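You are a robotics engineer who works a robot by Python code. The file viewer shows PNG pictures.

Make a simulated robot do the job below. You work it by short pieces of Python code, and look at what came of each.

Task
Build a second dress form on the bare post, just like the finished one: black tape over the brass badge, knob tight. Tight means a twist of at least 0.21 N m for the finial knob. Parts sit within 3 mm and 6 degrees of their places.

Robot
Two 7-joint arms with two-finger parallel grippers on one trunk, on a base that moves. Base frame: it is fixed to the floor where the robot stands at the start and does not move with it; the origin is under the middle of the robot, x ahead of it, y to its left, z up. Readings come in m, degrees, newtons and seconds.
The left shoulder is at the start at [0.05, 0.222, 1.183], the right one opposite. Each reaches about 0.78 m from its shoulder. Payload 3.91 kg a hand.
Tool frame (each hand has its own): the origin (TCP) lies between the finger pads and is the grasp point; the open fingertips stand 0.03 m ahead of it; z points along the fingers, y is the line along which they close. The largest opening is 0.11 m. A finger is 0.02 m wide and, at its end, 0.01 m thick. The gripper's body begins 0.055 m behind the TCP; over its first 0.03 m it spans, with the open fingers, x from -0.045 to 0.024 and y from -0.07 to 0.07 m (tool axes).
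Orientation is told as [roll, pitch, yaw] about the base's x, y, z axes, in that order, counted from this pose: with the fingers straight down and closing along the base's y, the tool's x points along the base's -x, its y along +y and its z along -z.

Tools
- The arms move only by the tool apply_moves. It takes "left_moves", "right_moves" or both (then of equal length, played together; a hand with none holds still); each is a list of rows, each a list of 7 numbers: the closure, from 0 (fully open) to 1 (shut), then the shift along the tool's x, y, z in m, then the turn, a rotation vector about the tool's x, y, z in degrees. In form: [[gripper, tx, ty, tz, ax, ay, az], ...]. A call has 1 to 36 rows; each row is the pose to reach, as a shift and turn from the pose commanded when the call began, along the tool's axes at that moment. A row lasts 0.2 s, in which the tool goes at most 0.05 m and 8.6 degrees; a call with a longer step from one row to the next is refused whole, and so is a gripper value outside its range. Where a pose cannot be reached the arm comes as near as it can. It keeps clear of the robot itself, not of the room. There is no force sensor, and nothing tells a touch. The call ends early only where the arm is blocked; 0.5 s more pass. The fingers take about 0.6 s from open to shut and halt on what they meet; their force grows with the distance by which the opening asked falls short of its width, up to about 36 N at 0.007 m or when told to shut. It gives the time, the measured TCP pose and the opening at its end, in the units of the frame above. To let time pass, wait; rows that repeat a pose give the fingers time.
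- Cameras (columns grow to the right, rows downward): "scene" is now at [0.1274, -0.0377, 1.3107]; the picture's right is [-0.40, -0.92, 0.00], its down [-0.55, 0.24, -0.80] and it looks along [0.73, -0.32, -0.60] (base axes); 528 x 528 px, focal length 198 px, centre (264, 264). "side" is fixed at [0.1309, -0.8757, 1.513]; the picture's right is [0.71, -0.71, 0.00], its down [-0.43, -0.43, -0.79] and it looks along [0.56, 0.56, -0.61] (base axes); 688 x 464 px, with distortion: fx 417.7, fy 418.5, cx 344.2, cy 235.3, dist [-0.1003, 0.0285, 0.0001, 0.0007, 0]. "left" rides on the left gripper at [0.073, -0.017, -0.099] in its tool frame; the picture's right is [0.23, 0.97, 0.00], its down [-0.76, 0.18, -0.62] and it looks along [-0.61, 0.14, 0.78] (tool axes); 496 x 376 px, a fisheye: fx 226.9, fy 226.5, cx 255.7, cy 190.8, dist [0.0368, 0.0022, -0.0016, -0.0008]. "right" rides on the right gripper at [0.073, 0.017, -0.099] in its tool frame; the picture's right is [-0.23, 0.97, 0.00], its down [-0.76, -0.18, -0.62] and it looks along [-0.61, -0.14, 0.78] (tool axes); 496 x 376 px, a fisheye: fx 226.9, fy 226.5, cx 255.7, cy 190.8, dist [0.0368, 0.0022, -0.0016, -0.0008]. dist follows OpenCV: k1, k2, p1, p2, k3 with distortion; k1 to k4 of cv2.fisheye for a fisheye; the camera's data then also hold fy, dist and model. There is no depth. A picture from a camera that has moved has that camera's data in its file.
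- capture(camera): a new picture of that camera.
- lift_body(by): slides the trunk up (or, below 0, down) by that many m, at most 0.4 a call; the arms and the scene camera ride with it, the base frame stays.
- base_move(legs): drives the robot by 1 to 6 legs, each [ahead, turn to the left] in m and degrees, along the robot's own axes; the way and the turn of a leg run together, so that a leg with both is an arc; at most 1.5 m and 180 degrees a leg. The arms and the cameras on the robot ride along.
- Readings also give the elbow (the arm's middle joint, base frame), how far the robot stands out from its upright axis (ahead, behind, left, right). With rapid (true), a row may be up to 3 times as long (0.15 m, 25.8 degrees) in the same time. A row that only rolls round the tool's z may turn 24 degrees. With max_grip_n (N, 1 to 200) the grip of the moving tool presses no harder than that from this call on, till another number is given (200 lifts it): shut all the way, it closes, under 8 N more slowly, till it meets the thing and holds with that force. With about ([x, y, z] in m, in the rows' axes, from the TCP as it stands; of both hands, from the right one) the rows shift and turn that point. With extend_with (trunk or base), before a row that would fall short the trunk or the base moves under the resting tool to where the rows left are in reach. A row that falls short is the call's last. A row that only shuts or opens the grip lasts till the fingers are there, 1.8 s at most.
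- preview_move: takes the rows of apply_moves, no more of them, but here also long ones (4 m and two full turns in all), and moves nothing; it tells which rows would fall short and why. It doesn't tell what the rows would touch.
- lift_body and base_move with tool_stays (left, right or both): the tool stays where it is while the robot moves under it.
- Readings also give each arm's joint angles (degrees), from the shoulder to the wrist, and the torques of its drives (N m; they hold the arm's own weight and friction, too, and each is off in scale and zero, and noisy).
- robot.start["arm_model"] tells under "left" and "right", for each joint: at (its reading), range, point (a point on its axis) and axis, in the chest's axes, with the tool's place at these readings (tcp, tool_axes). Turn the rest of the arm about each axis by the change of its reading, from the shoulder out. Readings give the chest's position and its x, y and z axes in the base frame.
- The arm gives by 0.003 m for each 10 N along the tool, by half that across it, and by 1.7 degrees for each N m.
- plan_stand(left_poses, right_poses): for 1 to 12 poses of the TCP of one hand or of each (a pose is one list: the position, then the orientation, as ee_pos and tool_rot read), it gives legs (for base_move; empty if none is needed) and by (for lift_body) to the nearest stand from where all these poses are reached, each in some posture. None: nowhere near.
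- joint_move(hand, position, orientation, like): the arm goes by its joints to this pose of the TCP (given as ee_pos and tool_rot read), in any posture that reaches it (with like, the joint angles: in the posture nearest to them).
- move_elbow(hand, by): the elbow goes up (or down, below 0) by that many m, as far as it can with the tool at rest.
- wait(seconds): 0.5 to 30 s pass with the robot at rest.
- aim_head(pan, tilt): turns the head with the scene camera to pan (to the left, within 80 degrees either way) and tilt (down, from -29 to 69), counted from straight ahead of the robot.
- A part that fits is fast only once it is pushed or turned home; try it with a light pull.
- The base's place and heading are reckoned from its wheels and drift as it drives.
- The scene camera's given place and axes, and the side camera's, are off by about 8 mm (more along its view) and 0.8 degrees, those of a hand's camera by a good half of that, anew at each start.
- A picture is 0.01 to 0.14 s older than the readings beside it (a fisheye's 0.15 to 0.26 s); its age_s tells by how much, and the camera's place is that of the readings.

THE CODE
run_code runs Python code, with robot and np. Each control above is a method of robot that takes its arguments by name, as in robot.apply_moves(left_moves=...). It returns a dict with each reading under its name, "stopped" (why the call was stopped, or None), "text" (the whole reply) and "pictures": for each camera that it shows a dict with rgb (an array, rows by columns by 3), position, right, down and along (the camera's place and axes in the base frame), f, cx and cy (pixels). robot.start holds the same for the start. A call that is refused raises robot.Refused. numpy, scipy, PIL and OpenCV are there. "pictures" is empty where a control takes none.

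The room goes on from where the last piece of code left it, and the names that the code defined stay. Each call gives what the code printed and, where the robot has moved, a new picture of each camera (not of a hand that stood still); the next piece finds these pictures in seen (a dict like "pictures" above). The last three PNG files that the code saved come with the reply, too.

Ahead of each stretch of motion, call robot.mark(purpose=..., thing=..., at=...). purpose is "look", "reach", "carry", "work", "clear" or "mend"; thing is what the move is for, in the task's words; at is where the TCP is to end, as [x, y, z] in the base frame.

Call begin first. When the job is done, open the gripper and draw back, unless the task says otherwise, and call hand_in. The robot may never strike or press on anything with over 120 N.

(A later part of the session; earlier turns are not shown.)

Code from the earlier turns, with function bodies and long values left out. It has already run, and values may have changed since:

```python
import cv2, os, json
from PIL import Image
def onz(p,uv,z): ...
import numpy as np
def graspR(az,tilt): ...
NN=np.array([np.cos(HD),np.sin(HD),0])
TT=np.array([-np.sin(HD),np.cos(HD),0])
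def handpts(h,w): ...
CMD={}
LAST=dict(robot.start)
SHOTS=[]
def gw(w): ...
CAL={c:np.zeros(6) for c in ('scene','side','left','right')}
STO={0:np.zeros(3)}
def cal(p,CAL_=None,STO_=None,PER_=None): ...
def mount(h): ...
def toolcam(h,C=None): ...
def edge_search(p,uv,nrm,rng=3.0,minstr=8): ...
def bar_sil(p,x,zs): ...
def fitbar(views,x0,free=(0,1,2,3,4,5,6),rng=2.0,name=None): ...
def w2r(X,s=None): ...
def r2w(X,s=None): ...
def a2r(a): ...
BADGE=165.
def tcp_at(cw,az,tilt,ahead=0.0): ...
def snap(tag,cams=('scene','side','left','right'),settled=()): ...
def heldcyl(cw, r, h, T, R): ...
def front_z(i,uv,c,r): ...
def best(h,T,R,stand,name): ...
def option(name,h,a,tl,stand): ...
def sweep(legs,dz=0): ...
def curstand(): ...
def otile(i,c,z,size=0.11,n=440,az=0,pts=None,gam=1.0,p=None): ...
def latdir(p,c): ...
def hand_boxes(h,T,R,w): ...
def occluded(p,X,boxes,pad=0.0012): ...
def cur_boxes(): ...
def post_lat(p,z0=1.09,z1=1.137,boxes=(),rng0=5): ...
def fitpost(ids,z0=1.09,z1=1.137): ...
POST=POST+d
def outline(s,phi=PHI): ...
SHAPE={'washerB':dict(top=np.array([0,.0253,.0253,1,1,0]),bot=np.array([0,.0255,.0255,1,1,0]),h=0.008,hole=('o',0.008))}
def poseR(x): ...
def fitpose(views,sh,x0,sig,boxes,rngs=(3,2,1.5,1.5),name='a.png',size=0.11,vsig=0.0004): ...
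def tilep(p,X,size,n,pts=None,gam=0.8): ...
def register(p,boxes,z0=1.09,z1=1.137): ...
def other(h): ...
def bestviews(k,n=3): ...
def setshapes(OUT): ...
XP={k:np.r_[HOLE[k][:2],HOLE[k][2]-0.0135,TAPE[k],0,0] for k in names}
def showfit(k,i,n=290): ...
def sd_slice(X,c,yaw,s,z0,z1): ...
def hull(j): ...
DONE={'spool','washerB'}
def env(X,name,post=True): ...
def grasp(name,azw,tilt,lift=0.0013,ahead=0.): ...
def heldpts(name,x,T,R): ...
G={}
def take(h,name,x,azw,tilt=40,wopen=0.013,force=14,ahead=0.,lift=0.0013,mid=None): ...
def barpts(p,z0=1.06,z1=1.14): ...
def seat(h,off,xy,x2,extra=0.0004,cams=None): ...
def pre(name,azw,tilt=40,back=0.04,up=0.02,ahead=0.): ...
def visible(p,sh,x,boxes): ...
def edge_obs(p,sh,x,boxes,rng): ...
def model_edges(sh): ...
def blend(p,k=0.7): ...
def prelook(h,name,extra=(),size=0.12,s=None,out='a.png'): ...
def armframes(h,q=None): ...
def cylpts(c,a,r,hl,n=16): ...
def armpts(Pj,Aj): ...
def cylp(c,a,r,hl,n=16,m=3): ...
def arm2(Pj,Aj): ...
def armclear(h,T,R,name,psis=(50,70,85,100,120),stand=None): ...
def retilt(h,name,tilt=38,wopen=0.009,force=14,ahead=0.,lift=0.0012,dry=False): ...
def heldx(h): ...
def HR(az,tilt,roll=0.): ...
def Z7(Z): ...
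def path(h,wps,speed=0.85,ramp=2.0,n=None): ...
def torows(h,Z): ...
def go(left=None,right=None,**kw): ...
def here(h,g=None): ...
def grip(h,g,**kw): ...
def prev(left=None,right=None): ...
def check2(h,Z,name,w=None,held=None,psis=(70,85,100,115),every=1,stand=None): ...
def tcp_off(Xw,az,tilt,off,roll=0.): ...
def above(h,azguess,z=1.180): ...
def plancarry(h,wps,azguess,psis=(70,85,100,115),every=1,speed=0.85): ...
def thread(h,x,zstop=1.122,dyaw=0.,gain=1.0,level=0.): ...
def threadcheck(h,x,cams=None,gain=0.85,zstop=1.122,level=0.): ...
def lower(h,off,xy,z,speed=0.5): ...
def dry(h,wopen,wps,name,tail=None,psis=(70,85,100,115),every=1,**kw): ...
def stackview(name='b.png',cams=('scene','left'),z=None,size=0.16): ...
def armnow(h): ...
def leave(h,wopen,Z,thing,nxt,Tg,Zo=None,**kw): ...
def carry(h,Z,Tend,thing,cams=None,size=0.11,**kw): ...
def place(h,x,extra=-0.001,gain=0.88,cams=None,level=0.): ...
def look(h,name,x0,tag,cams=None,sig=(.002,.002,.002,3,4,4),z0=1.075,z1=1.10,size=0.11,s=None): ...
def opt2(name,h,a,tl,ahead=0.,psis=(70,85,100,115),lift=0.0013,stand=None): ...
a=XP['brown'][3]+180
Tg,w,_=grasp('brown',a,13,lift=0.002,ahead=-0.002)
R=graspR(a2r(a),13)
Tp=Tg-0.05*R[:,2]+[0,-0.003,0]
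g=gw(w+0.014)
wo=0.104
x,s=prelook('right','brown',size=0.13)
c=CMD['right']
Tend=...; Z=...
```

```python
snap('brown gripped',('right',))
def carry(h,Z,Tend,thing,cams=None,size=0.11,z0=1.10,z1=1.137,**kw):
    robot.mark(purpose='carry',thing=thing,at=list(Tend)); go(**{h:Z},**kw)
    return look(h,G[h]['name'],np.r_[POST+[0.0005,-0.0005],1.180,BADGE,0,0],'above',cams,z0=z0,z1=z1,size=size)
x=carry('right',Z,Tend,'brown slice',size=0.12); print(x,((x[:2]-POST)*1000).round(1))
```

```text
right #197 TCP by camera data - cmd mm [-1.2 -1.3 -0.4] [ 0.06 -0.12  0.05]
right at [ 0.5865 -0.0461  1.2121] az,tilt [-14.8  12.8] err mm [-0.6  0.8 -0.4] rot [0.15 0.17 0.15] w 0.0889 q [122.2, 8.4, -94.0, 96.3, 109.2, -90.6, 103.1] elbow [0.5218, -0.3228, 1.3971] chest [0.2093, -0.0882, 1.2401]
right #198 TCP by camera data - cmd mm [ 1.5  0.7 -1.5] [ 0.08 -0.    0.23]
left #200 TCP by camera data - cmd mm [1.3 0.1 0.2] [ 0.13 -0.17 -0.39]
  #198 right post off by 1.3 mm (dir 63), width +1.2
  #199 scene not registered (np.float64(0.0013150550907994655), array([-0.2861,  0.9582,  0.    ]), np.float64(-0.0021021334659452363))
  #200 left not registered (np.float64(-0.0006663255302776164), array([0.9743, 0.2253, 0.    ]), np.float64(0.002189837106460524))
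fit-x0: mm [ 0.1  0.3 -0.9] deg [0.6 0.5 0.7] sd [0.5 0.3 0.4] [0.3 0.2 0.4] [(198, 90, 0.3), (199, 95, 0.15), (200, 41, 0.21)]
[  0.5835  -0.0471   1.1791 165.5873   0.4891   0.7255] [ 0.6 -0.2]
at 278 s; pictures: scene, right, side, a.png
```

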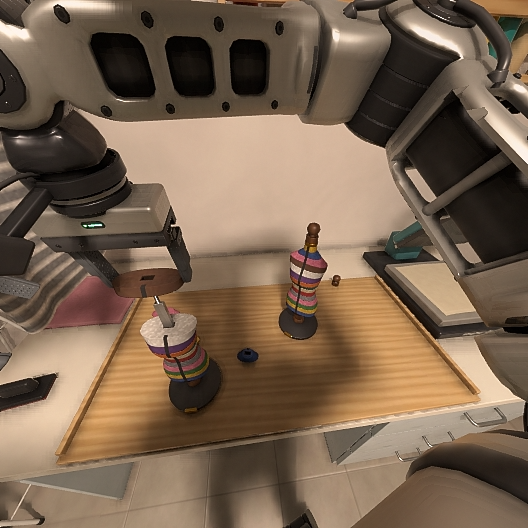

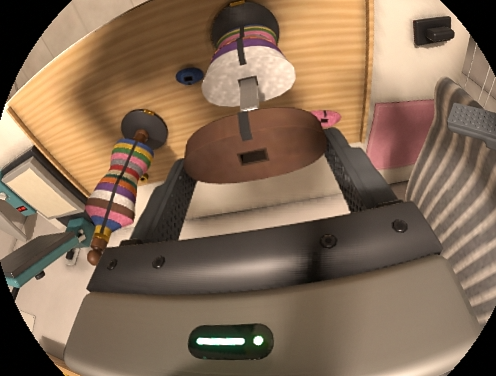

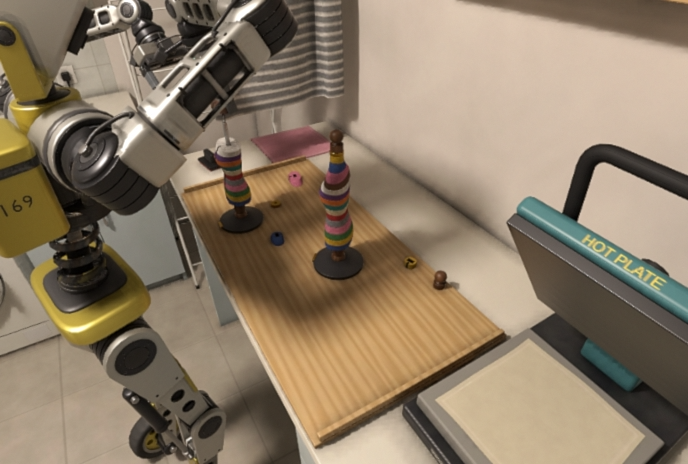

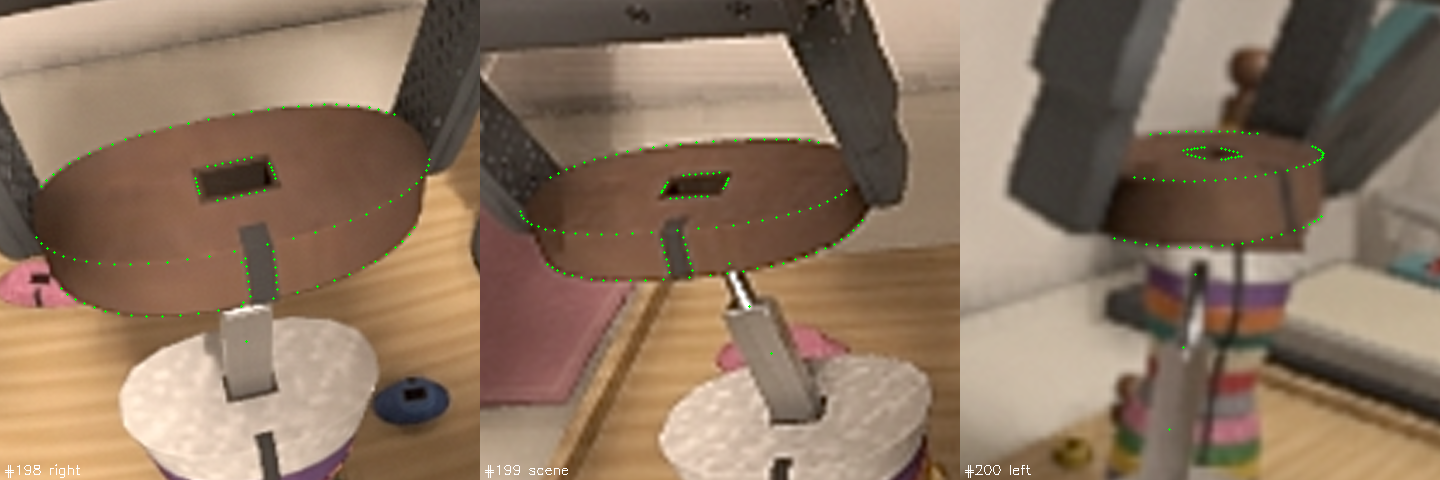

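```python
def look(h,name,x0,tag,cams=None,sig=(.002,.002,.002,3,4,4),z0=None,z1=None,size=0.11,s=None):
    s=s or snap(name+' '+tag,cams or (h,'scene',other(h)),settled=(other(h),)); bx=cur_boxes()
    views=[register(p,bx,z0,z1) if z0 else cal(p) for p in s.values()]
    x0=np.array(x0,float); p=s[h]; dv=(p['Tc']-CMD[h]['T'])
    if views[0].get('reg'): n3=latdir(views[0],x0); dv=dv-n3*(dv@n3)
    views[0]['position']=views[0]['position']-0.7*dv
    return fitpose(views,SHAPE[name],x0,sig,bx,rngs=(4,3,2,1.5,1.5),size=size)
x[:2]=POST+[0.0011,-0.0004]
off,xy,x2=place('right',x,extra=-0.0007)
print(STO,CAL)
```

```text
right at [ 0.5843 -0.0467  1.1554] az,tilt [-15.2  13.1] err mm [-1.9 -0.2  0.1] rot [ 0.16 -0.15  0.13] w 0.0889 q [118.3, 8.2, -98.8, 101.4, 104.3, -84.4, 107.8] elbow [0.53, -0.3202, 1.3788] chest [0.2092, -0.0884, 1.2397]
right #201 TCP by camera data - cmd mm [-0.6  0.1 -0.6] [0.16 0.04 0.13]
left #203 TCP by camera data - cmd mm [ 1.2 -0.   0.3] [ 0.13 -0.18 -0.38]
fit-x0: mm [-1.  -0.2  1.5] deg [0.2 0.8 0.4] sd [0.5 0.5 0.4] [0.3 0.3 0.5] [(201, 92, 0.25), (202, 102, 0.19), (203, 43, 0.12)]
in [  0.582   -0.0471   1.1235 165.197    0.831    0.4104] [-1.  -0.2]
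right at [ 0.5849 -0.0455  1.1227] az,tilt [-15.2  12.9] err mm [-1.7  1.   0.8] rot [0.12 0.07 0.1 ] w 0.0889 q [115.1, 7.5, -101.4, 103.0, 100.6, -81.7, 110.0] elbow [0.5351, -0.3194, 1.3614] chest [0.209, -0.0886, 1.2397]
right #204 TCP by camera data - cmd mm [-1.3  0.1  0.8] [-0.05  0.05  0.03]
fit-x0: mm [-1.8  0.2  1.6] deg [0.1 0.5 0.5] sd [0.6 0.5 0.6] [0.3 0.4 0.6] [(204, 81, 0.23), (205, 92, 0.24)]
seat [  0.5812  -0.0467   1.0909 165.1233   0.5244   0.5432]
{'wrist': {'post': 117, 'ref': 304}, 'fore': {'post': 125, 'ref': 165}, 'elbow': {'post': 277, 'ref': 151}, 'upper': {'post': 279, 'ref': 159}}
{0: array([0., 0., 0.]), 1: array([-0.0009, -0.0005, -0.0019]), 2: array([-0.0019, -0.0006, -0.0008])} {'scene': array([-0.0017, -0.0026, -0.0006,  0.0024, -0.0056,  0.0009]), 'side': array([ 0.0038,  0.0014,  0.0099, -0.0017, -0.0017, -0.0055]), 'left': array([-0.0003, -0.0011,  0.0086, -0.0049,  0.0055,  0.0016]), 'right': array([-0.0002,  0.0014,  0.0005,  0.0024, -0.0015,  0.0006])}
at 281 s; pictures: scene, right, side, b.png, a.png
```

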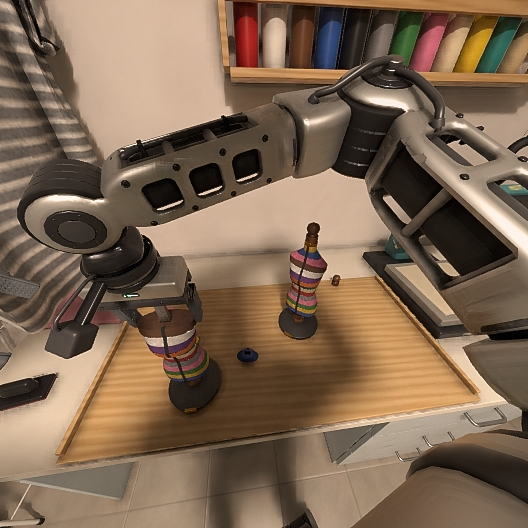

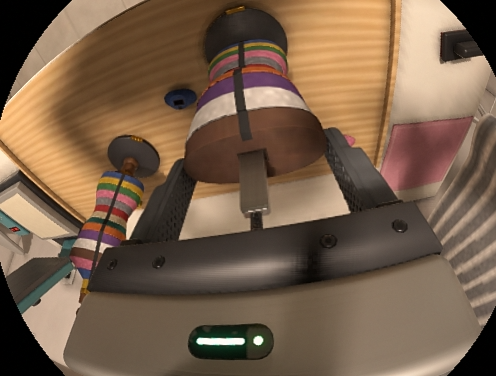

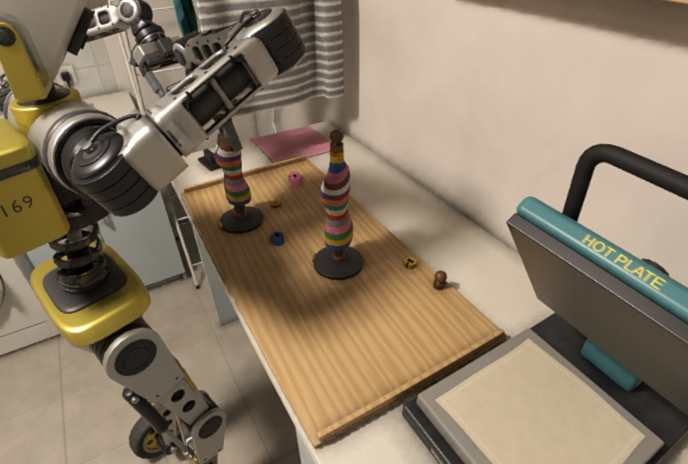

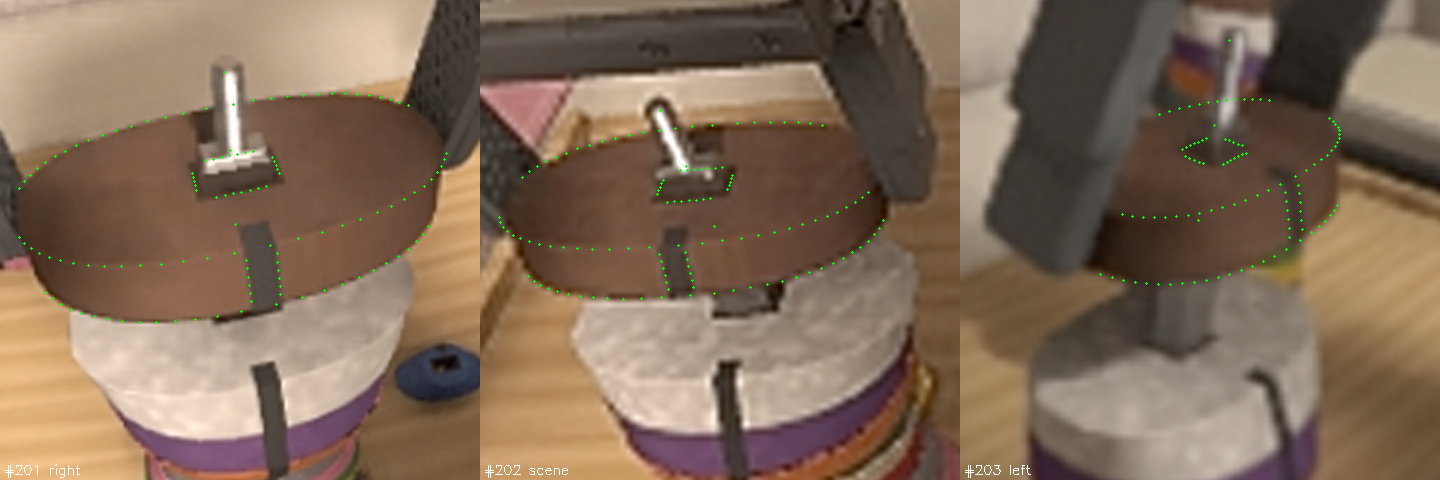

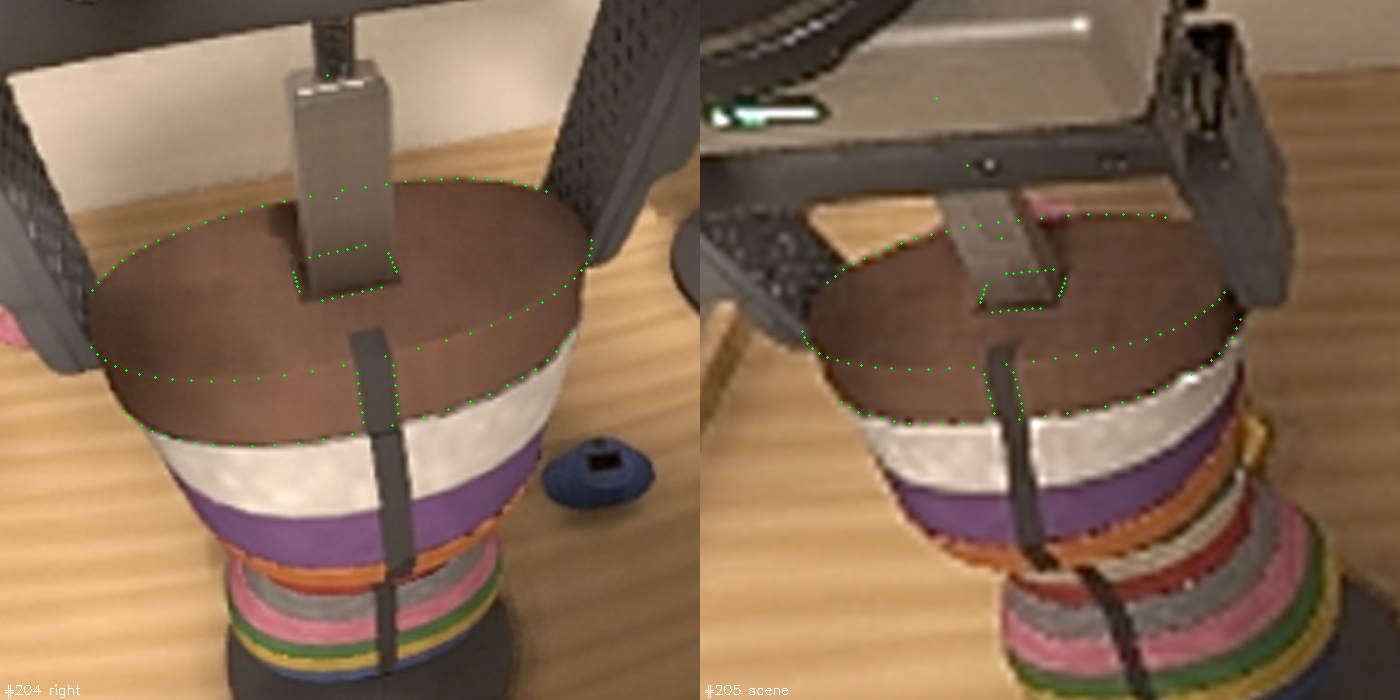

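```python
DONE.add('brown')
Tg=grasp('pinkS',62.6,0,lift=0.001)[0]; print(Tg)
Zl=path('left',[((0.70,0.07,1.12),-10,15,gw(0.056)),(Tg+[0,0,0.05],a2r(62.6),0,gw(0.056)),(Tg,a2r(62.6),0,gw(0.056))]); prev(left=Zl)
print(NN,TT,curstand(),LAST['chest axes'],{k:v for k,v in LAST.items() if 'base' in k})
s=snap('base',('scene','side'))
Image.fromarray(cv2.resize(s['scene']['rgb'][330:528,0:528],None,fx=2.6,fy=2.6,interpolation=cv2.INTER_CUBIC)).save('a.png')
Image.fromarray(cv2.resize(SHOTS[186]['rgb'],None,fx=2.6,fy=2.6,interpolation=cv2.INTER_CUBIC)[::-1,::-1]).save('b.png')
Image.fromarray(cv2.resize(SHOTS[144]['rgb'],None,fx=2.6,fy=2.6,interpolation=cv2.INTER_CUBIC)[::-1,::-1]).save('c.png')
```

```text
[0.8223 0.0184 0.9017]
24 rows: left hand would fall short: row 22, 23, 24 (row 22: the arm is stretched; short by 0.021 m and 1.0 degrees; the last pose is in reach with the trunk moved by -0.1 m; with extend_with the robot looks for a place from which the rows are in reach)
[ 0.9703 -0.2419  0.    ] [0.2419 0.9703 0.    ] (0.209, -0.0886, np.float64(2.120460203374242), 1.2397) [[0.9993, 0.037, 0.0003], [-0.037, 0.9993, 0.0003], [-0.0002, -0.0003, 1.0]] {}
at 281 s; pictures: scene, side, a.png, b.png, c.png
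```

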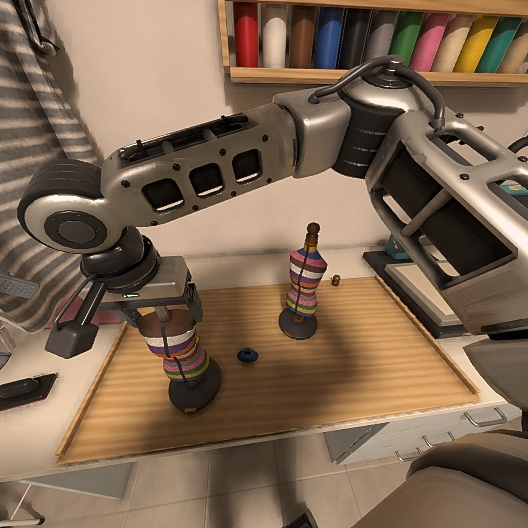

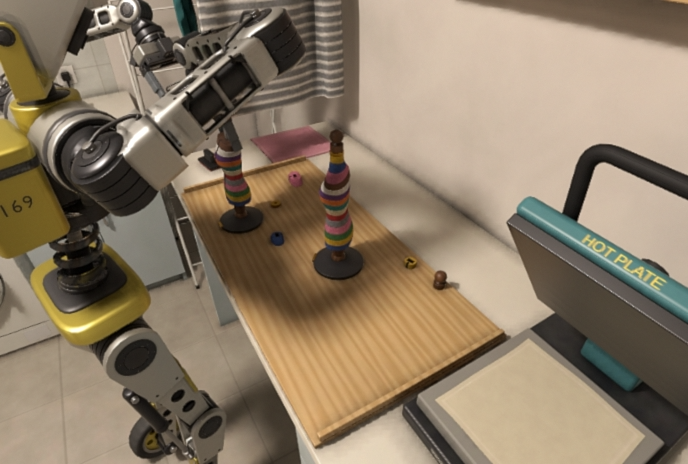

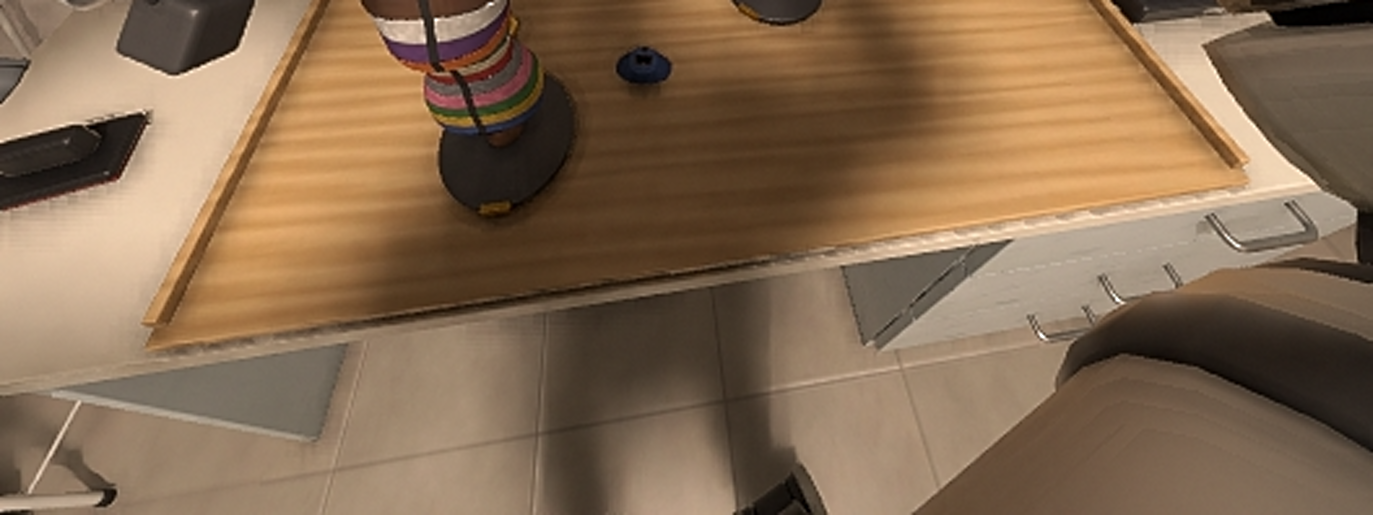

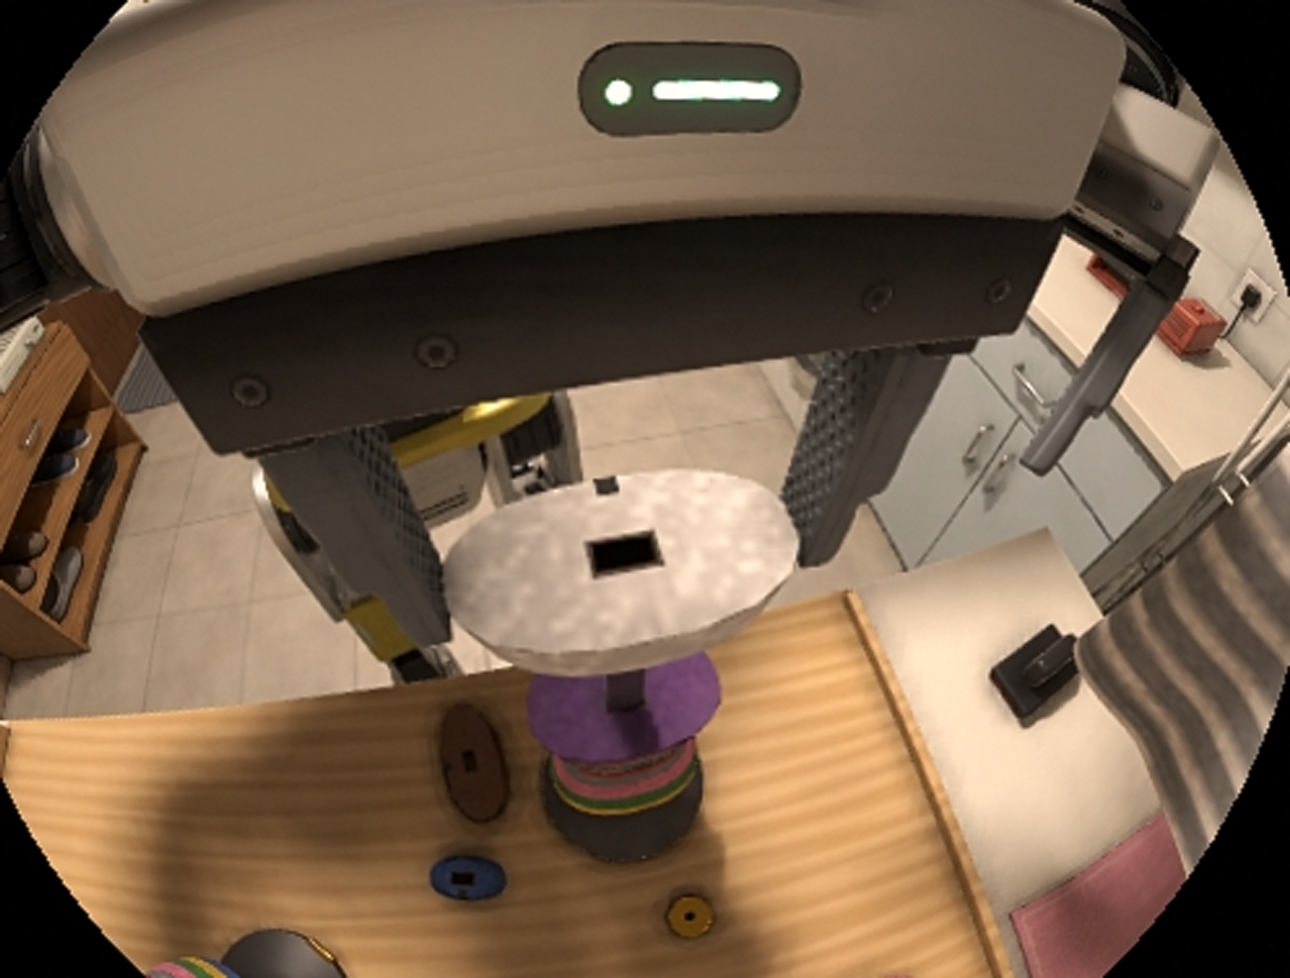

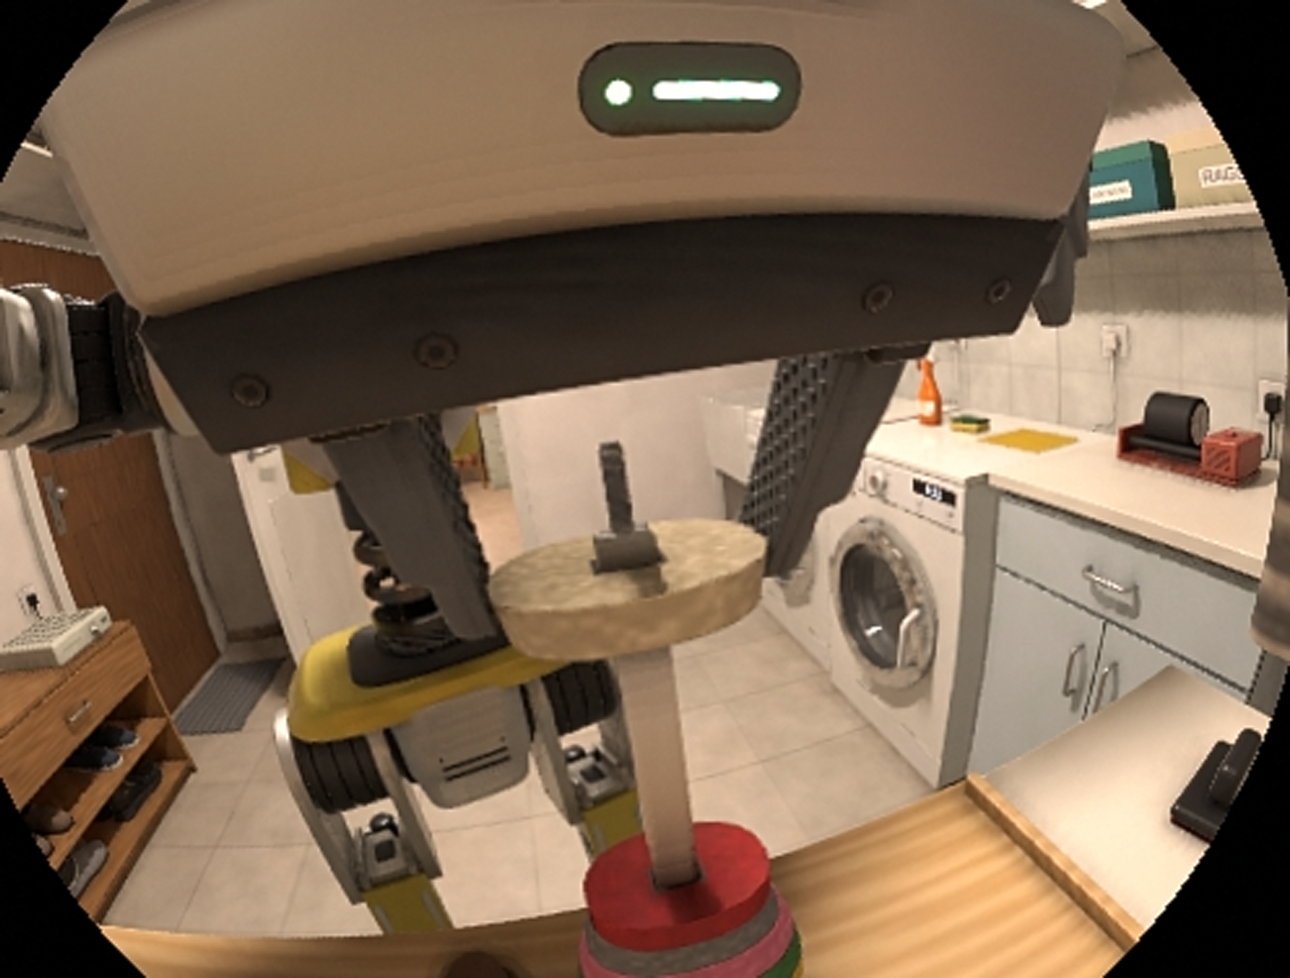

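```python
p=cal(s['scene']); C=onz(p,np.array([[338.,463.],[121.,499.]]),0.0); print(C,C@NN,C@TT)
def standafter(a,t):
    x_,y_,hd,z_=curstand()
    for k in range(30):
        hd+=t/60; x_+=a/30*np.cos(np.radians(hd)); y_+=a/30*np.sin(np.radians(hd)); hd+=t/60
    return (x_,y_,hd,z_)
_cur=curstand
def withstand(st,f):
    global curstand
    curstand=lambda: st
    try: f()
    finally: curstand=_cur
S3=standafter(0.025,-10); print(S3)
def ev():
    opt2('pinkS','left',62.6,0,psis=(70,85,100,120),lift=0.001)
    opt2('pinkS','left',-117.4,0,psis=(85,100),lift=0.001)
    DONE.add('pinkS')
    opt2('blueS','right',65,0,psis=(70,85,100,115,130),lift=0.001)
    opt2('blueS','left',65,0,psis=(100,130,150),lift=0.001)
    DONE.add('blueS')
    opt2('neck','right',0,0,psis=(85,100),lift=0.002)
    opt2('neck','right',90,0,psis=(85,100),lift=0.002)
    DONE.discard('pinkS'); DONE.discard('blueS')
    print(armclear('right',w2r([0.7407,-0.5601,0.905]),graspR(0,0),'knob',(85,100)))
withstand(S3,ev)
```

```text
[[ 0.3732 -0.5318  0.    ]
 [ 0.6324  0.4415  0.    ]] [0.4908 0.5068] [-0.4258  0.5814]
(np.float64(0.23393679031936582), np.float64(-0.08985431573527454), np.float64(-7.879539796625764), 1.2397)
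===== pinkS left 62.6 > 75 tilt 0 w 0.0398
pick [0.822 0.018 0.902] hand [('towel', 64), ('rim', 70), ('washerS', 107)]
  psi70 mg30 fore/towel -5 q=[65, 21, -70, 54, 65, -85, 100]
  psi85 mg36 fore/towel -12 q=[72, 23, -86, 54, 78, -78, 102]
  psi100 mg43 fore/towel -12 q=[79, 22, -102, 54, 91, -71, 103]
  psi120 mg24 fore/towel -9 q=[88, 19, -123, 54, 110, -62, 101]
above [ 0.586 -0.046  1.211] hand [('post', 22), ('stack', 77), ('towel', 185)]
  psi70 mg-4 fore/towel 8 q=[91, 26, -57, 112, 104, -120, 173]
  psi85 mg2 fore/towel 25 q=[103, 31, -72, 112, 111, -108, 169]
  psi100 mg8 fore/towel 46 q=[118, 34, -88, 112, 118, -96, 164]
  psi120 mg17 fore/towel 80 q=[137, 31, -110, 112, 129, -82, 155]
seat [ 0.586 -0.046  1.134] hand [('stack', 2), ('post', 21), ('pbase', 161)]
  psi70 mg0 fore/towel 15 q=[80, 29, -62, 119, 94, -114, 171]
  psi85 mg2 fore/towel 22 q=[94, 34, -77, 119, 101, -101, 170]
  psi100 mg5 fore/towel 35 q=[110, 35, -94, 119, 108, -89, 167]
  psi120 mg12 fore/towel 61 q=[129, 30, -115, 119, 119, -73, 160]
===== pinkS left -117.4 > -105 tilt 0 w 0.0398
pick [0.822 0.018 0.902] hand [('towel', 14), ('rim', 70), ('washerS', 107)]
  psi85 mg36 fore/towel -12 q=[72, 23, -86, 54, 78, -78, -78]
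  psi100 mg43 fore/towel -12 q=[79, 22, -102, 54, 91, -71, -77]
above [ 0.586 -0.046  1.211] hand [('post', 22), ('stack', 77), ('towel', 125)]
  psi85 mg7 fore/towel 25 q=[103, 31, -72, 112, 111, -108, -11]
  psi100 mg18 fore/towel 46 q=[118, 34, -88, 112, 118, -96, -16]
seat [ 0.586 -0.046  1.134] hand [('stack', 2), ('post', 21), ('towel', 125)]
  psi85 mg13 fore/towel 22 q=[94, 34, -77, 119, 101, -101, -10]
  psi100 mg24 fore/towel 35 q=[110, 35, -94, 119, 108, -89, -13]
===== blueS right 65 > -105 tilt 0 w 0.0322
pick [ 0.601 -0.178  0.902] hand [('stack', 29), ('pbase', 50), ('post', 67)]
  psi70 mg23 fore/ref 26 q=[59, 22, -82, 101, 61, -91, 4]
  psi85 mg34 fore/ref 13 q=[71, 22, -97, 101, 70, -81, 9]
  psi100 mg36 fore/ref 16 q=[83, 19, -110, 101, 78, -69, 12]
  psi115 mg23 fore/ref 27 q=[94, 14, -123, 101, 87, -58, 14]
  psi130 mg12 fore/ref 30 q=[103, 7, -135, 101, 97, -46, 14]
above [ 0.586 -0.046  1.211] hand [('post', 19), ('stack', 63), ('towel', 121)]
  psi70 mg-3 elbow/ref 64 q=[93, -8, -61, 85, 91, -118, -168]
  psi85 mg2 elbow/ref 87 q=[102, -4, -72, 85, 101, -108, -170]
  psi100 mg0 elbow/ref 140 q=[112, -2, -82, 85, 111, -98, -173]
  psi115 mg-5 elbow/ref 195 q=[122, -1, -93, 85, 122, -89, -177]
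  psi130 mg-4 wrist/towel 205 q=[132, -3, -104, 85, 133, -81, 176]
seat [ 0.586 -0.046  1.147] hand [('stack', 2), ('post', 17), ('towel', 121)]
  psi70 mg1 elbow/ref 50 q=[86, -6, -67, 91, 86, -113, -168]
  psi85 mg3 elbow/ref 55 q=[96, -2, -77, 91, 96, -102, -168]
  psi100 mg1 elbow/ref 107 q=[106, -1, -88, 91, 106, -92, -170]
  psi115 mg-2 wrist/post 142 q=[117, -2, -98, 91, 117, -82, -174]
  psi130 mg-7 wrist/post 142 q=[127, -4, -108, 91, 128, -73, 180]
===== blueS left 65 > -105 tilt 0 w 0.0322
pick [ 0.601 -0.178  0.902] hand [('stack', 29), ('ref', 46), ('pbase', 50)]
  psi100 mg11 fore/stack -6 q=[83, 5, -110, 90, 82, -69, 161]
  psi130 mg12 fore/post 10 q=[101, -6, -132, 90, 104, -48, 159]
  psi150 mg2 fore/stack 36 q=[110, -16, -144, 90, 125, -35, 150]
above [ 0.586 -0.046  1.211] hand [('post', 19), ('stack', 63), ('towel', 125)]
  psi100 mg18 fore/towel 46 q=[118, 34, -88, 113, 118, -96, -16]
  psi130 mg24 fore/towel 100 q=[145, 27, -120, 113, 135, -76, -31]
  psi150 mg10 fore/towel 142 q=[159, 17, -137, 113, 151, -66, -46]
seat [ 0.586 -0.046  1.147] hand [('stack', 2), ('post', 17), ('towel', 125)]
  psi100 mg25 fore/towel 37 q=[111, 35, -93, 118, 110, -90, -14]
  psi130 mg23 fore/towel 83 q=[139, 27, -124, 118, 127, -67, -27]
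  psi150 mg7 fore/towel 129 q=[153, 15, -139, 118, 144, -55, -41]
===== neck right 0 > -15 tilt 0 w 0.0256
pick [ 0.754 -0.472  0.903] hand [('knob', 40), ('ref', 59), ('rim', 197)]
  psi85 mg36 fore/ref 75 q=[70, 34, -81, 51, 79, -78, 9]
  psi100 mg43 fore/ref 76 q=[78, 34, -99, 51, 92, -72, 10]
above [ 0.585 -0.046  1.212] hand [('post', 19), ('stack', 50), ('towel', 175)]
  psi85 mg6 elbow/ref 87 q=[102, -4, -71, 85, 101, -108, 101]
  psi100 mg16 elbow/ref 141 q=[112, -2, -82, 85, 111, -98, 98]
seat [ 0.585 -0.046  1.162] hand [('stack', 0), ('post', 12), ('towel', 175)]
  psi85 mg11 elbow/ref 61 q=[97, -3, -76, 90, 97, -104, 102]
  psi100 mg21 elbow/ref 115 q=[107, -1, -86, 90, 107, -93, 100]
===== neck right 90 > 75 tilt 0 w 0.024
pick [ 0.754 -0.472  0.903] hand [('knob', 64), ('ref', 69), ('hot', 164)]
  psi85 mg36 fore/ref 75 q=[70, 34, -81, 51, 79, -78, -81]
  psi100 mg43 fore/ref 76 q=[78, 34, -99, 51, 92, -72, -80]
above [ 0.585 -0.046  1.212] hand [('post', 18), ('stack', 50), ('towel', 185)]
  psi85 mg6 elbow/ref 87 q=[102, -4, -71, 85, 101, -108, 11]
  psi100 mg16 elbow/ref 141 q=[112, -2, -82, 85, 111, -98, 8]
seat [ 0.585 -0.046  1.162] hand [('stack', 1), ('post', 14), ('towel', 185)]
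  psi85 mg11 elbow/ref 61 q=[97, -3, -76, 90, 97, -104, 12]
  psi100 mg21 elbow/ref 115 q=[107, -1, -86, 90, 107, -93, 10]
  psi85 mg36 fore/hot 131 q=[70, 37, -78, 39, 80, -78, -6]
  psi100 mg36 fore/hot 130 q=[77, 37, -96, 39, 94, -73, -6]
at 281 s; pictures: none, as the robot has not moved
```

```python
DZ=0.13
c=CMD['right']; wo=0.104
g0=c['g']; CMD['right']['g']=gw(wo)
Zr=path('right',[(c['T']+[-0.007,0.002,0.03],c['az'],13,gw(wo)),((0.545,-0.075,1.205),0,13,gw(0.09)),((0.51,-0.20,1.17),40,14,gw(0.06)),((0.505,-0.31,1.10),65,14,gw(0.048))],speed=0.75,ramp=2.5); CMD['right']['g']=g0
check2('right',Zr,'blueS')
a=XP['pinkS'][3]-90; Tg,w,_=grasp('pinkS',a,0,lift=0.001); g=gw(w+0.016)
Zl=path('left',[((0.64,0.075,1.205),-45,26,gw(0.085)),((0.76,0.035,1.13),25,7,g),(Tg+[-0.002,0,0.045+DZ],a2r(a),0,g)],ramp=2.5,n=max(len(Zr),21))
check2('left',Zl,'pinkS'); prev(left=Zl,right=Zr)
st=np.array(curstand())-[0,0,0,DZ]
print('after sinking'); check2('right',[Zr[-1]-[0,0,DZ,0,0,0,0]],'blueS',stand=tuple(st)); check2('left',[Zl[-1]-[0,0,DZ,0,0,0,0]],'pinkS',stand=tuple(st))
```

```text
0 [ 0.585 -0.046  1.129]  -15 13 stack 6 post 19 tab 226 | q4 102 q6 -93 q7 111 mg [-2 10 21 30] arm [ 40  37  94 124]
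 1 [ 0.581 -0.044  1.149]  -15 13 stack 15 post 39 tab 246 | q4 102 q6 -95 q7 111 mg [-4  8 20 31] arm [ 42  46 105 145]
 2 [ 0.566 -0.051  1.179]  -11 13 post 35 stack 44 tab 277 | q4 104 q6 -97 q7 108 mg [-7  5 17 29] arm [ 47  59 121 178]
 3 [ 0.554 -0.063  1.198]   -5 13 post 28 stack 64 tab 295 | q4 107 q6 -98 q7 103 mg [-8  5 17 29] arm [ 47  67 134 196]
 4 [ 0.544 -0.076  1.205]    0 13 post 28 stack 72 tab 302 | q4 111 q6 -97 q7 98 mg [-8  5 17 29] arm [ 39  73 142 203]
 5 [ 0.537 -0.091  1.204]    6 13 post 35 stack 73 tab 301 | q4 115 q6 -95 q7 93 mg [-6  6 19 28] arm [ 30  77 148 207]
 6 [ 0.53  -0.108  1.201]   12 13 post 47 stack 73 tab 298 | q4 120 q6 -94 q7 88 mg [-5  8 21 24] arm [ 26  84 154 211]
 7 [ 0.524 -0.126  1.196]   18 13 post 63 stack 74 tab 293 | q4 124 q6 -91 q7 81 mg [-3 10 19 19] arm [ 30  94 161 218]
 8 [ 0.519 -0.145  1.19 ]   24 13 stack 79 post 82 tab 287 | q4 128 q6 -89 q7 74 mg [-1 13 15 15] arm [ 45 107 170 216]
 9 [ 0.514 -0.165  1.183]   30 13 stack 88 post 101 tab 280 | q4 132 q6 -86 q7 66 mg [ 2 11 11 11] arm [ 68 126 178 198]
10 [ 0.511 -0.187  1.175]   36 13 stack 100 post 122 tab 272 | q4 135 q6 -83 q7 56 mg [4 8 8 8] arm [ 93 141 169 185]
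11 [ 0.509 -0.209  1.166]   42 14 stack 116 ref 126 tab 264 | q4 138 q6 -80 q7 45 mg [6 6 6 6] arm [114 153 154 179]
12 [ 0.508 -0.233  1.153]   48 14 ref 108 stack 136 tab 251 | q4 140 q6 -76 q7 33 mg [3 3 3 3] arm [132 143 148 177]
13 [ 0.506 -0.26   1.136]   54 14 ref 93 stack 160 tab 233 | q4 142 q6 -73 q7 20 mg [2 2 2 2] arm [142 143 156 155]
14 [ 0.505 -0.287  1.116]   60 14 ref 80 stack 187 tab 214 | q4 142 q6 -71 q7 6 mg [ 1  1  1 -8] arm [136 136 136 136]
15 [ 0.505 -0.304  1.104]   63 14 ref 71 stack 203 tab 201 | q4 142 q6 -70 q7 -1 mg [  1   1   1 -17] arm [126 126 126 126]
16 [ 0.505 -0.31   1.1  ]   64 14 ref 68 stack 207 tab 197 | q4 142 q6 -69 q7 -4 mg [  2   2  -1 -20] arm [123 123 123 124]
 0 [0.564 0.099 1.21 ]  -78 37 towel 51 stack 125 tab 309 | q4 120 q6 -61 q7 -38 mg [23 23 18 -5] arm [79 80 82 88]
 1 [0.575 0.095 1.21 ]  -74 35 towel 46 post 114 tab 308 | q4 120 q6 -60 q7 -31 mg [24 24 22 -1] arm [73 74 76 80]
 2 [0.593 0.09  1.209]  -66 33 towel 39 post 97 tab 307 | q4 119 q6 -61 q7 -18 mg [25 25 25  5] arm [63 63 64 67]
 3 [0.61  0.084 1.208]  -59 30 towel 32 post 82 tab 306 | q4 117 q6 -62 q7 -6 mg [26 26 26 11] arm [56 55 54 54]
 4 [0.627 0.079 1.206]  -51 28 towel 29 post 74 tab 304 | q4 115 q6 -65 q7 4 mg [25 29 29 17] arm [52 52 51 49]
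 5 [0.642 0.074 1.205]  -43 25 towel 28 post 75 tab 302 | q4 112 q6 -68 q7 14 mg [21 32 32 21] arm [49 49 49 50]
 6 [0.657 0.069 1.201]  -36 23 towel 29 stack 78 tab 299 | q4 109 q6 -72 q7 23 mg [18 30 35 25] arm [46 46 46 48]
 7 [0.671 0.065 1.196]  -28 21 towel 34 stack 82 tab 293 | q4 105 q6 -75 q7 31 mg [15 27 38 28] arm [40 41 44 47]
 8 [0.684 0.06  1.189]  -21 18 towel 40 stack 88 tab 286 | q4 101 q6 -79 q7 38 mg [12 24 36 30] arm [32 34 39 43]
 9 [0.697 0.056 1.18 ]  -13 16 towel 48 stack 96 tab 278 | q4 97 q6 -81 q7 45 mg [10 22 33 32] arm [25 27 32 38]
10 [0.71  0.051 1.171]   -5 14 towel 48 post 103 tab 268 | q4 92 q6 -84 q7 51 mg [ 9 20 31 33] arm [19 20 25 32]
11 [0.723 0.047 1.161]    1 12 towel 49 post 95 tab 258 | q4 86 q6 -86 q7 57 mg [ 8 18 29 33] arm [14 14 20 26]
12 [0.735 0.043 1.15 ]    9 10 towel 51 post 91 tab 248 | q4 81 q6 -87 q7 62 mg [ 8 18 27 34] arm [12  9 16 21]
13 [0.748 0.039 1.14 ]   17  8 towel 53 post 94 tab 237 | q4 75 q6 -88 q7 67 mg [ 8 17 26 34] arm [ 9  7 11 18]
14 [0.76  0.035 1.13 ]   25  6 towel 56 post 98 tab 228 | q4 68 q6 -89 q7 71 mg [ 9 17 25 34] arm [ 7  9  8 16]
15 [0.773 0.031 1.12 ]   32  5 towel 57 post 111 tab 218 | q4 61 q6 -90 q7 76 mg [10 17 25 32] arm [11  6  9 18]
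16 [0.786 0.028 1.109]   40  3 towel 57 post 130 tab 207 | q4 53 q6 -90 q7 79 mg [11 18 25 31] arm [13 11 14 19]
17 [0.798 0.024 1.098]   48  2 towel 58 stack 152 tab 196 | q4 44 q6 -90 q7 83 mg [13 19 25 29] arm [21 17 18 25]
18 [0.81  0.021 1.086]   56  1 towel 59 stack 154 tab 185 | q4 34 q6 -90 q7 85 mg [16 20 25 25] arm [32 30 31 35]
19 [0.818 0.019 1.079]   61  0 towel 61 stack 157 tab 178 | q4 26 q6 -90 q7 85 mg [18 21 22 21] arm [43 41 42 46]
20 [0.82  0.018 1.077]   62  0 towel 61 stack 158 tab 175 | q4 22 q6 -90 q7 85 mg [18 20 20 19] arm [49 47 48 51]
21 rows: every row is in reach
after sinking
 0 [ 0.505 -0.31   0.97 ]   64 14 ref 46 stack 202 tab 67 | q4 142 q6 -69 q7 -4 mg [  2   2  -1 -20] arm [123 123 123 124]
 0 [0.82  0.018 0.947]   62  0 towel 61 rim 78 tab 45 | q4 22 q6 -90 q7 85 mg [18 20 20 19] arm [49 47 48 51]
at 281 s; pictures: scene, side
```

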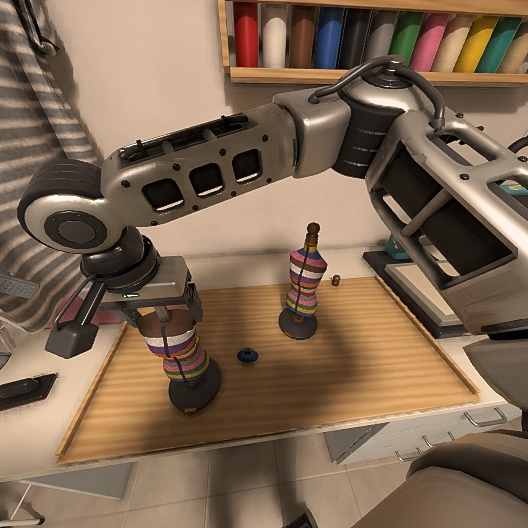

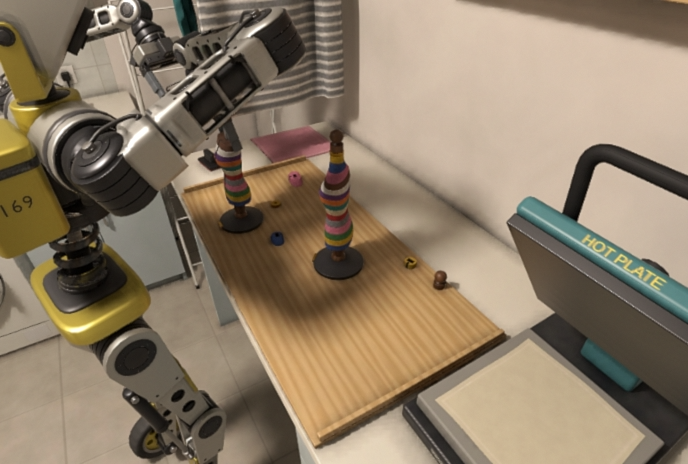

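```python
CMD['right']['g']=gw(wo)
Zr=path('right',[(c['T']+[-0.007,0.002,0.03],c['az'],13,gw(wo)),((0.548,-0.078,1.205),0,13,gw(0.09)),((0.522,-0.21,1.17),38,12,gw(0.06)),((0.515,-0.35,1.10),65,10,gw(0.048))],speed=0.75,ramp=2.5); CMD['right']['g']=g0
check2('right',Zr,'blueS',every=2)
Zl=path('left',[((0.625,0.05,1.22),-52,27,gw(0.09)),((0.715,-0.005,1.205),-8,14,gw(0.07)),((0.79,-0.005,1.125),38,4,g),(Tg+[-0.002,0,0.045+DZ],a2r(a),0,g)],ramp=2.5,n=21)
check2('left',Zl,'pinkS'); prev(left=Zl,right=Zr)
def handgap(Zl,Zr):
    n=max(len(Zl),len(Zr)); out=[]
    from scipy.spatial import cKDTree
    for j in range(n):
        P=[]
        for h,Z in (('left',Zl),('right',Zr)):
            z=Z7(Z)[min(j,len(Z)-1)]; R=HR(z[3],z[4],z[6]); P.append(np.vstack(list(handpts(h,0.11*(1-z[5])))+[cylp(np.array([0,0,-0.19]),np.array([1.,0,0]),0.045,0.03)])@R.T+z[:3])
        out.append(int(cKDTree(P[0]).query(P[1])[0].min()*1000))
    print('hand to hand',out)
handgap(Zl,Zr)
check2('right',[Zr[-1]-[0,0,DZ,0,0,0,0]],'blueS',stand=tuple(st))
```

```text
0 [ 0.585 -0.046  1.129]  -15 13 stack 6 post 19 tab 226 | q4 102 q6 -93 q7 111 mg [-2 10 21 30] arm [ 40  37  94 124]
 2 [ 0.567 -0.052  1.18 ]  -11 13 post 35 stack 45 tab 277 | q4 104 q6 -97 q7 108 mg [-7  5 17 29] arm [ 47  59 122 178]
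 4 [ 0.547 -0.08   1.205]    0 12 post 24 stack 72 tab 302 | q4 111 q6 -97 q7 97 mg [-7  5 18 30] arm [ 37  74 144 204]
 6 [ 0.536 -0.116  1.2  ]   12 12 post 44 stack 71 tab 297 | q4 120 q6 -93 q7 85 mg [-4  9 22 24] arm [ 28  89 157 212]
 8 [ 0.528 -0.158  1.187]   25 12 stack 76 post 84 tab 285 | q4 128 q6 -88 q7 69 mg [ 0 13 16 16] arm [ 58 117 173 206]
10 [ 0.522 -0.207  1.171]   37 12 stack 105 ref 120 tab 269 | q4 134 q6 -82 q7 49 mg [ 5 10 10 10] arm [105 145 159 181]
12 [ 0.518 -0.263  1.147]   49 11 ref 81 stack 156 tab 245 | q4 138 q6 -77 q7 24 mg [6 6 6 6] arm [136 141 154 156]
14 [ 0.516 -0.325  1.114]   60 10 ref 54 stack 213 tab 211 | q4 138 q6 -75 q7 -2 mg [  5   5   2 -18] arm [122 123 123 124]
16 [ 0.515 -0.35   1.1  ]   65 10 ref 49 stack 234 tab 198 | q4 137 q6 -74 q7 -13 mg [  6   6 -16 -29] arm [117 117 118 119]
 0 [0.564 0.097 1.211]  -78 37 towel 52 stack 124 tab 310 | q4 120 q6 -61 q7 -37 mg [23 23 19 -4] arm [78 79 82 87]
 1 [0.574 0.088 1.213]  -74 35 towel 50 post 110 tab 312 | q4 120 q6 -60 q7 -29 mg [24 24 24  1] arm [71 72 74 78]
 2 [0.592 0.075 1.217]  -66 32 towel 46 post 86 tab 315 | q4 118 q6 -62 q7 -15 mg [25 25 25 10] arm [65 64 63 63]
 3 [0.609 0.062 1.219]  -59 29 towel 45 post 65 tab 317 | q4 116 q6 -64 q7 -2 mg [26 27 27 18] arm [66 66 64 61]
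 4 [0.625 0.05  1.22 ]  -51 26 towel 48 post 53 tab 318 | q4 113 q6 -68 q7 8 mg [22 31 31 24] arm [65 65 67 68]
 5 [0.642 0.038 1.219]  -44 24 post 50 towel 56 tab 317 | q4 109 q6 -72 q7 18 mg [18 30 34 29] arm [60 64 68 69]
 6 [0.658 0.025 1.218]  -36 22 post 53 towel 69 tab 315 | q4 104 q6 -76 q7 27 mg [15 27 38 33] arm [53 57 63 70]
 7 [0.674 0.013 1.215]  -29 19 post 66 towel 83 tab 312 | q4 99 q6 -80 q7 35 mg [11 23 35 36] arm [46 50 57 66]
 8 [0.689 0.003 1.212]  -21 17 post 83 towel 95 tab 309 | q4 93 q6 -83 q7 41 mg [ 9 20 31 37] arm [39 43 51 62]
 9 [ 0.704 -0.003  1.208]  -13 15 post 102 towel 104 tab 305 | q4 87 q6 -86 q7 47 mg [ 7 18 28 38] arm [35 38 45 57]
10 [ 0.719 -0.005  1.204]   -6 13 towel 101 post 113 tab 301 | q4 81 q6 -89 q7 52 mg [ 6 16 26 36] arm [31 33 40 52]
11 [ 0.732 -0.005  1.195]    1 11 towel 97 post 113 tab 293 | q4 75 q6 -90 q7 57 mg [ 6 15 24 33] arm [29 30 36 47]
12 [ 0.746 -0.005  1.183]    9  9 towel 94 post 111 tab 280 | q4 70 q6 -91 q7 61 mg [ 6 14 23 32] arm [28 27 32 43]
13 [ 0.759 -0.005  1.168]   17  8 towel 92 post 112 tab 265 | q4 64 q6 -92 q7 66 mg [ 7 15 23 30] arm [28 26 31 40]
14 [ 0.771 -0.005  1.151]   25  6 towel 91 post 119 tab 249 | q4 57 q6 -92 q7 70 mg [ 8 15 23 30] arm [30 28 31 39]
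15 [ 0.783 -0.005  1.135]   32  4 towel 90 post 131 tab 233 | q4 51 q6 -92 q7 74 mg [10 16 23 28] arm [34 30 33 41]
16 [ 0.794 -0.005  1.12 ]   40  3 towel 86 post 147 tab 218 | q4 43 q6 -92 q7 77 mg [12 17 23 26] arm [40 36 37 45]
17 [0.804 0.001 1.105]   48  2 towel 79 stack 151 tab 203 | q4 36 q6 -91 q7 81 mg [14 18 23 23] arm [43 40 41 47]
18 [0.813 0.01  1.089]   56  0 towel 69 stack 154 tab 188 | q4 29 q6 -91 q7 83 mg [16 20 22 21] arm [45 42 43 48]
19 [0.819 0.016 1.08 ]   61  0 towel 63 stack 157 tab 179 | q4 24 q6 -90 q7 85 mg [18 21 21 20] arm [47 45 46 50]
20 [0.82  0.018 1.077]   62  0 towel 61 stack 158 tab 176 | q4 22 q6 -90 q7 85 mg [18 20 20 19] arm [49 47 48 51]
21 rows: every row is in reach
hand to hand [50, 39, 21, 18, 39, 59, 75, 91, 114, 134, 148, 171, 200, 232, 261, 278, 289, 299, 314, 325, 329]
 0 [ 0.515 -0.35   0.97 ]   65 10 ref 32 neck 228 tab 68 | q4 137 q6 -74 q7 -13 mg [  6   6 -16 -29] arm [117 117 118 119]
at 281 s; pictures: scene, side
```

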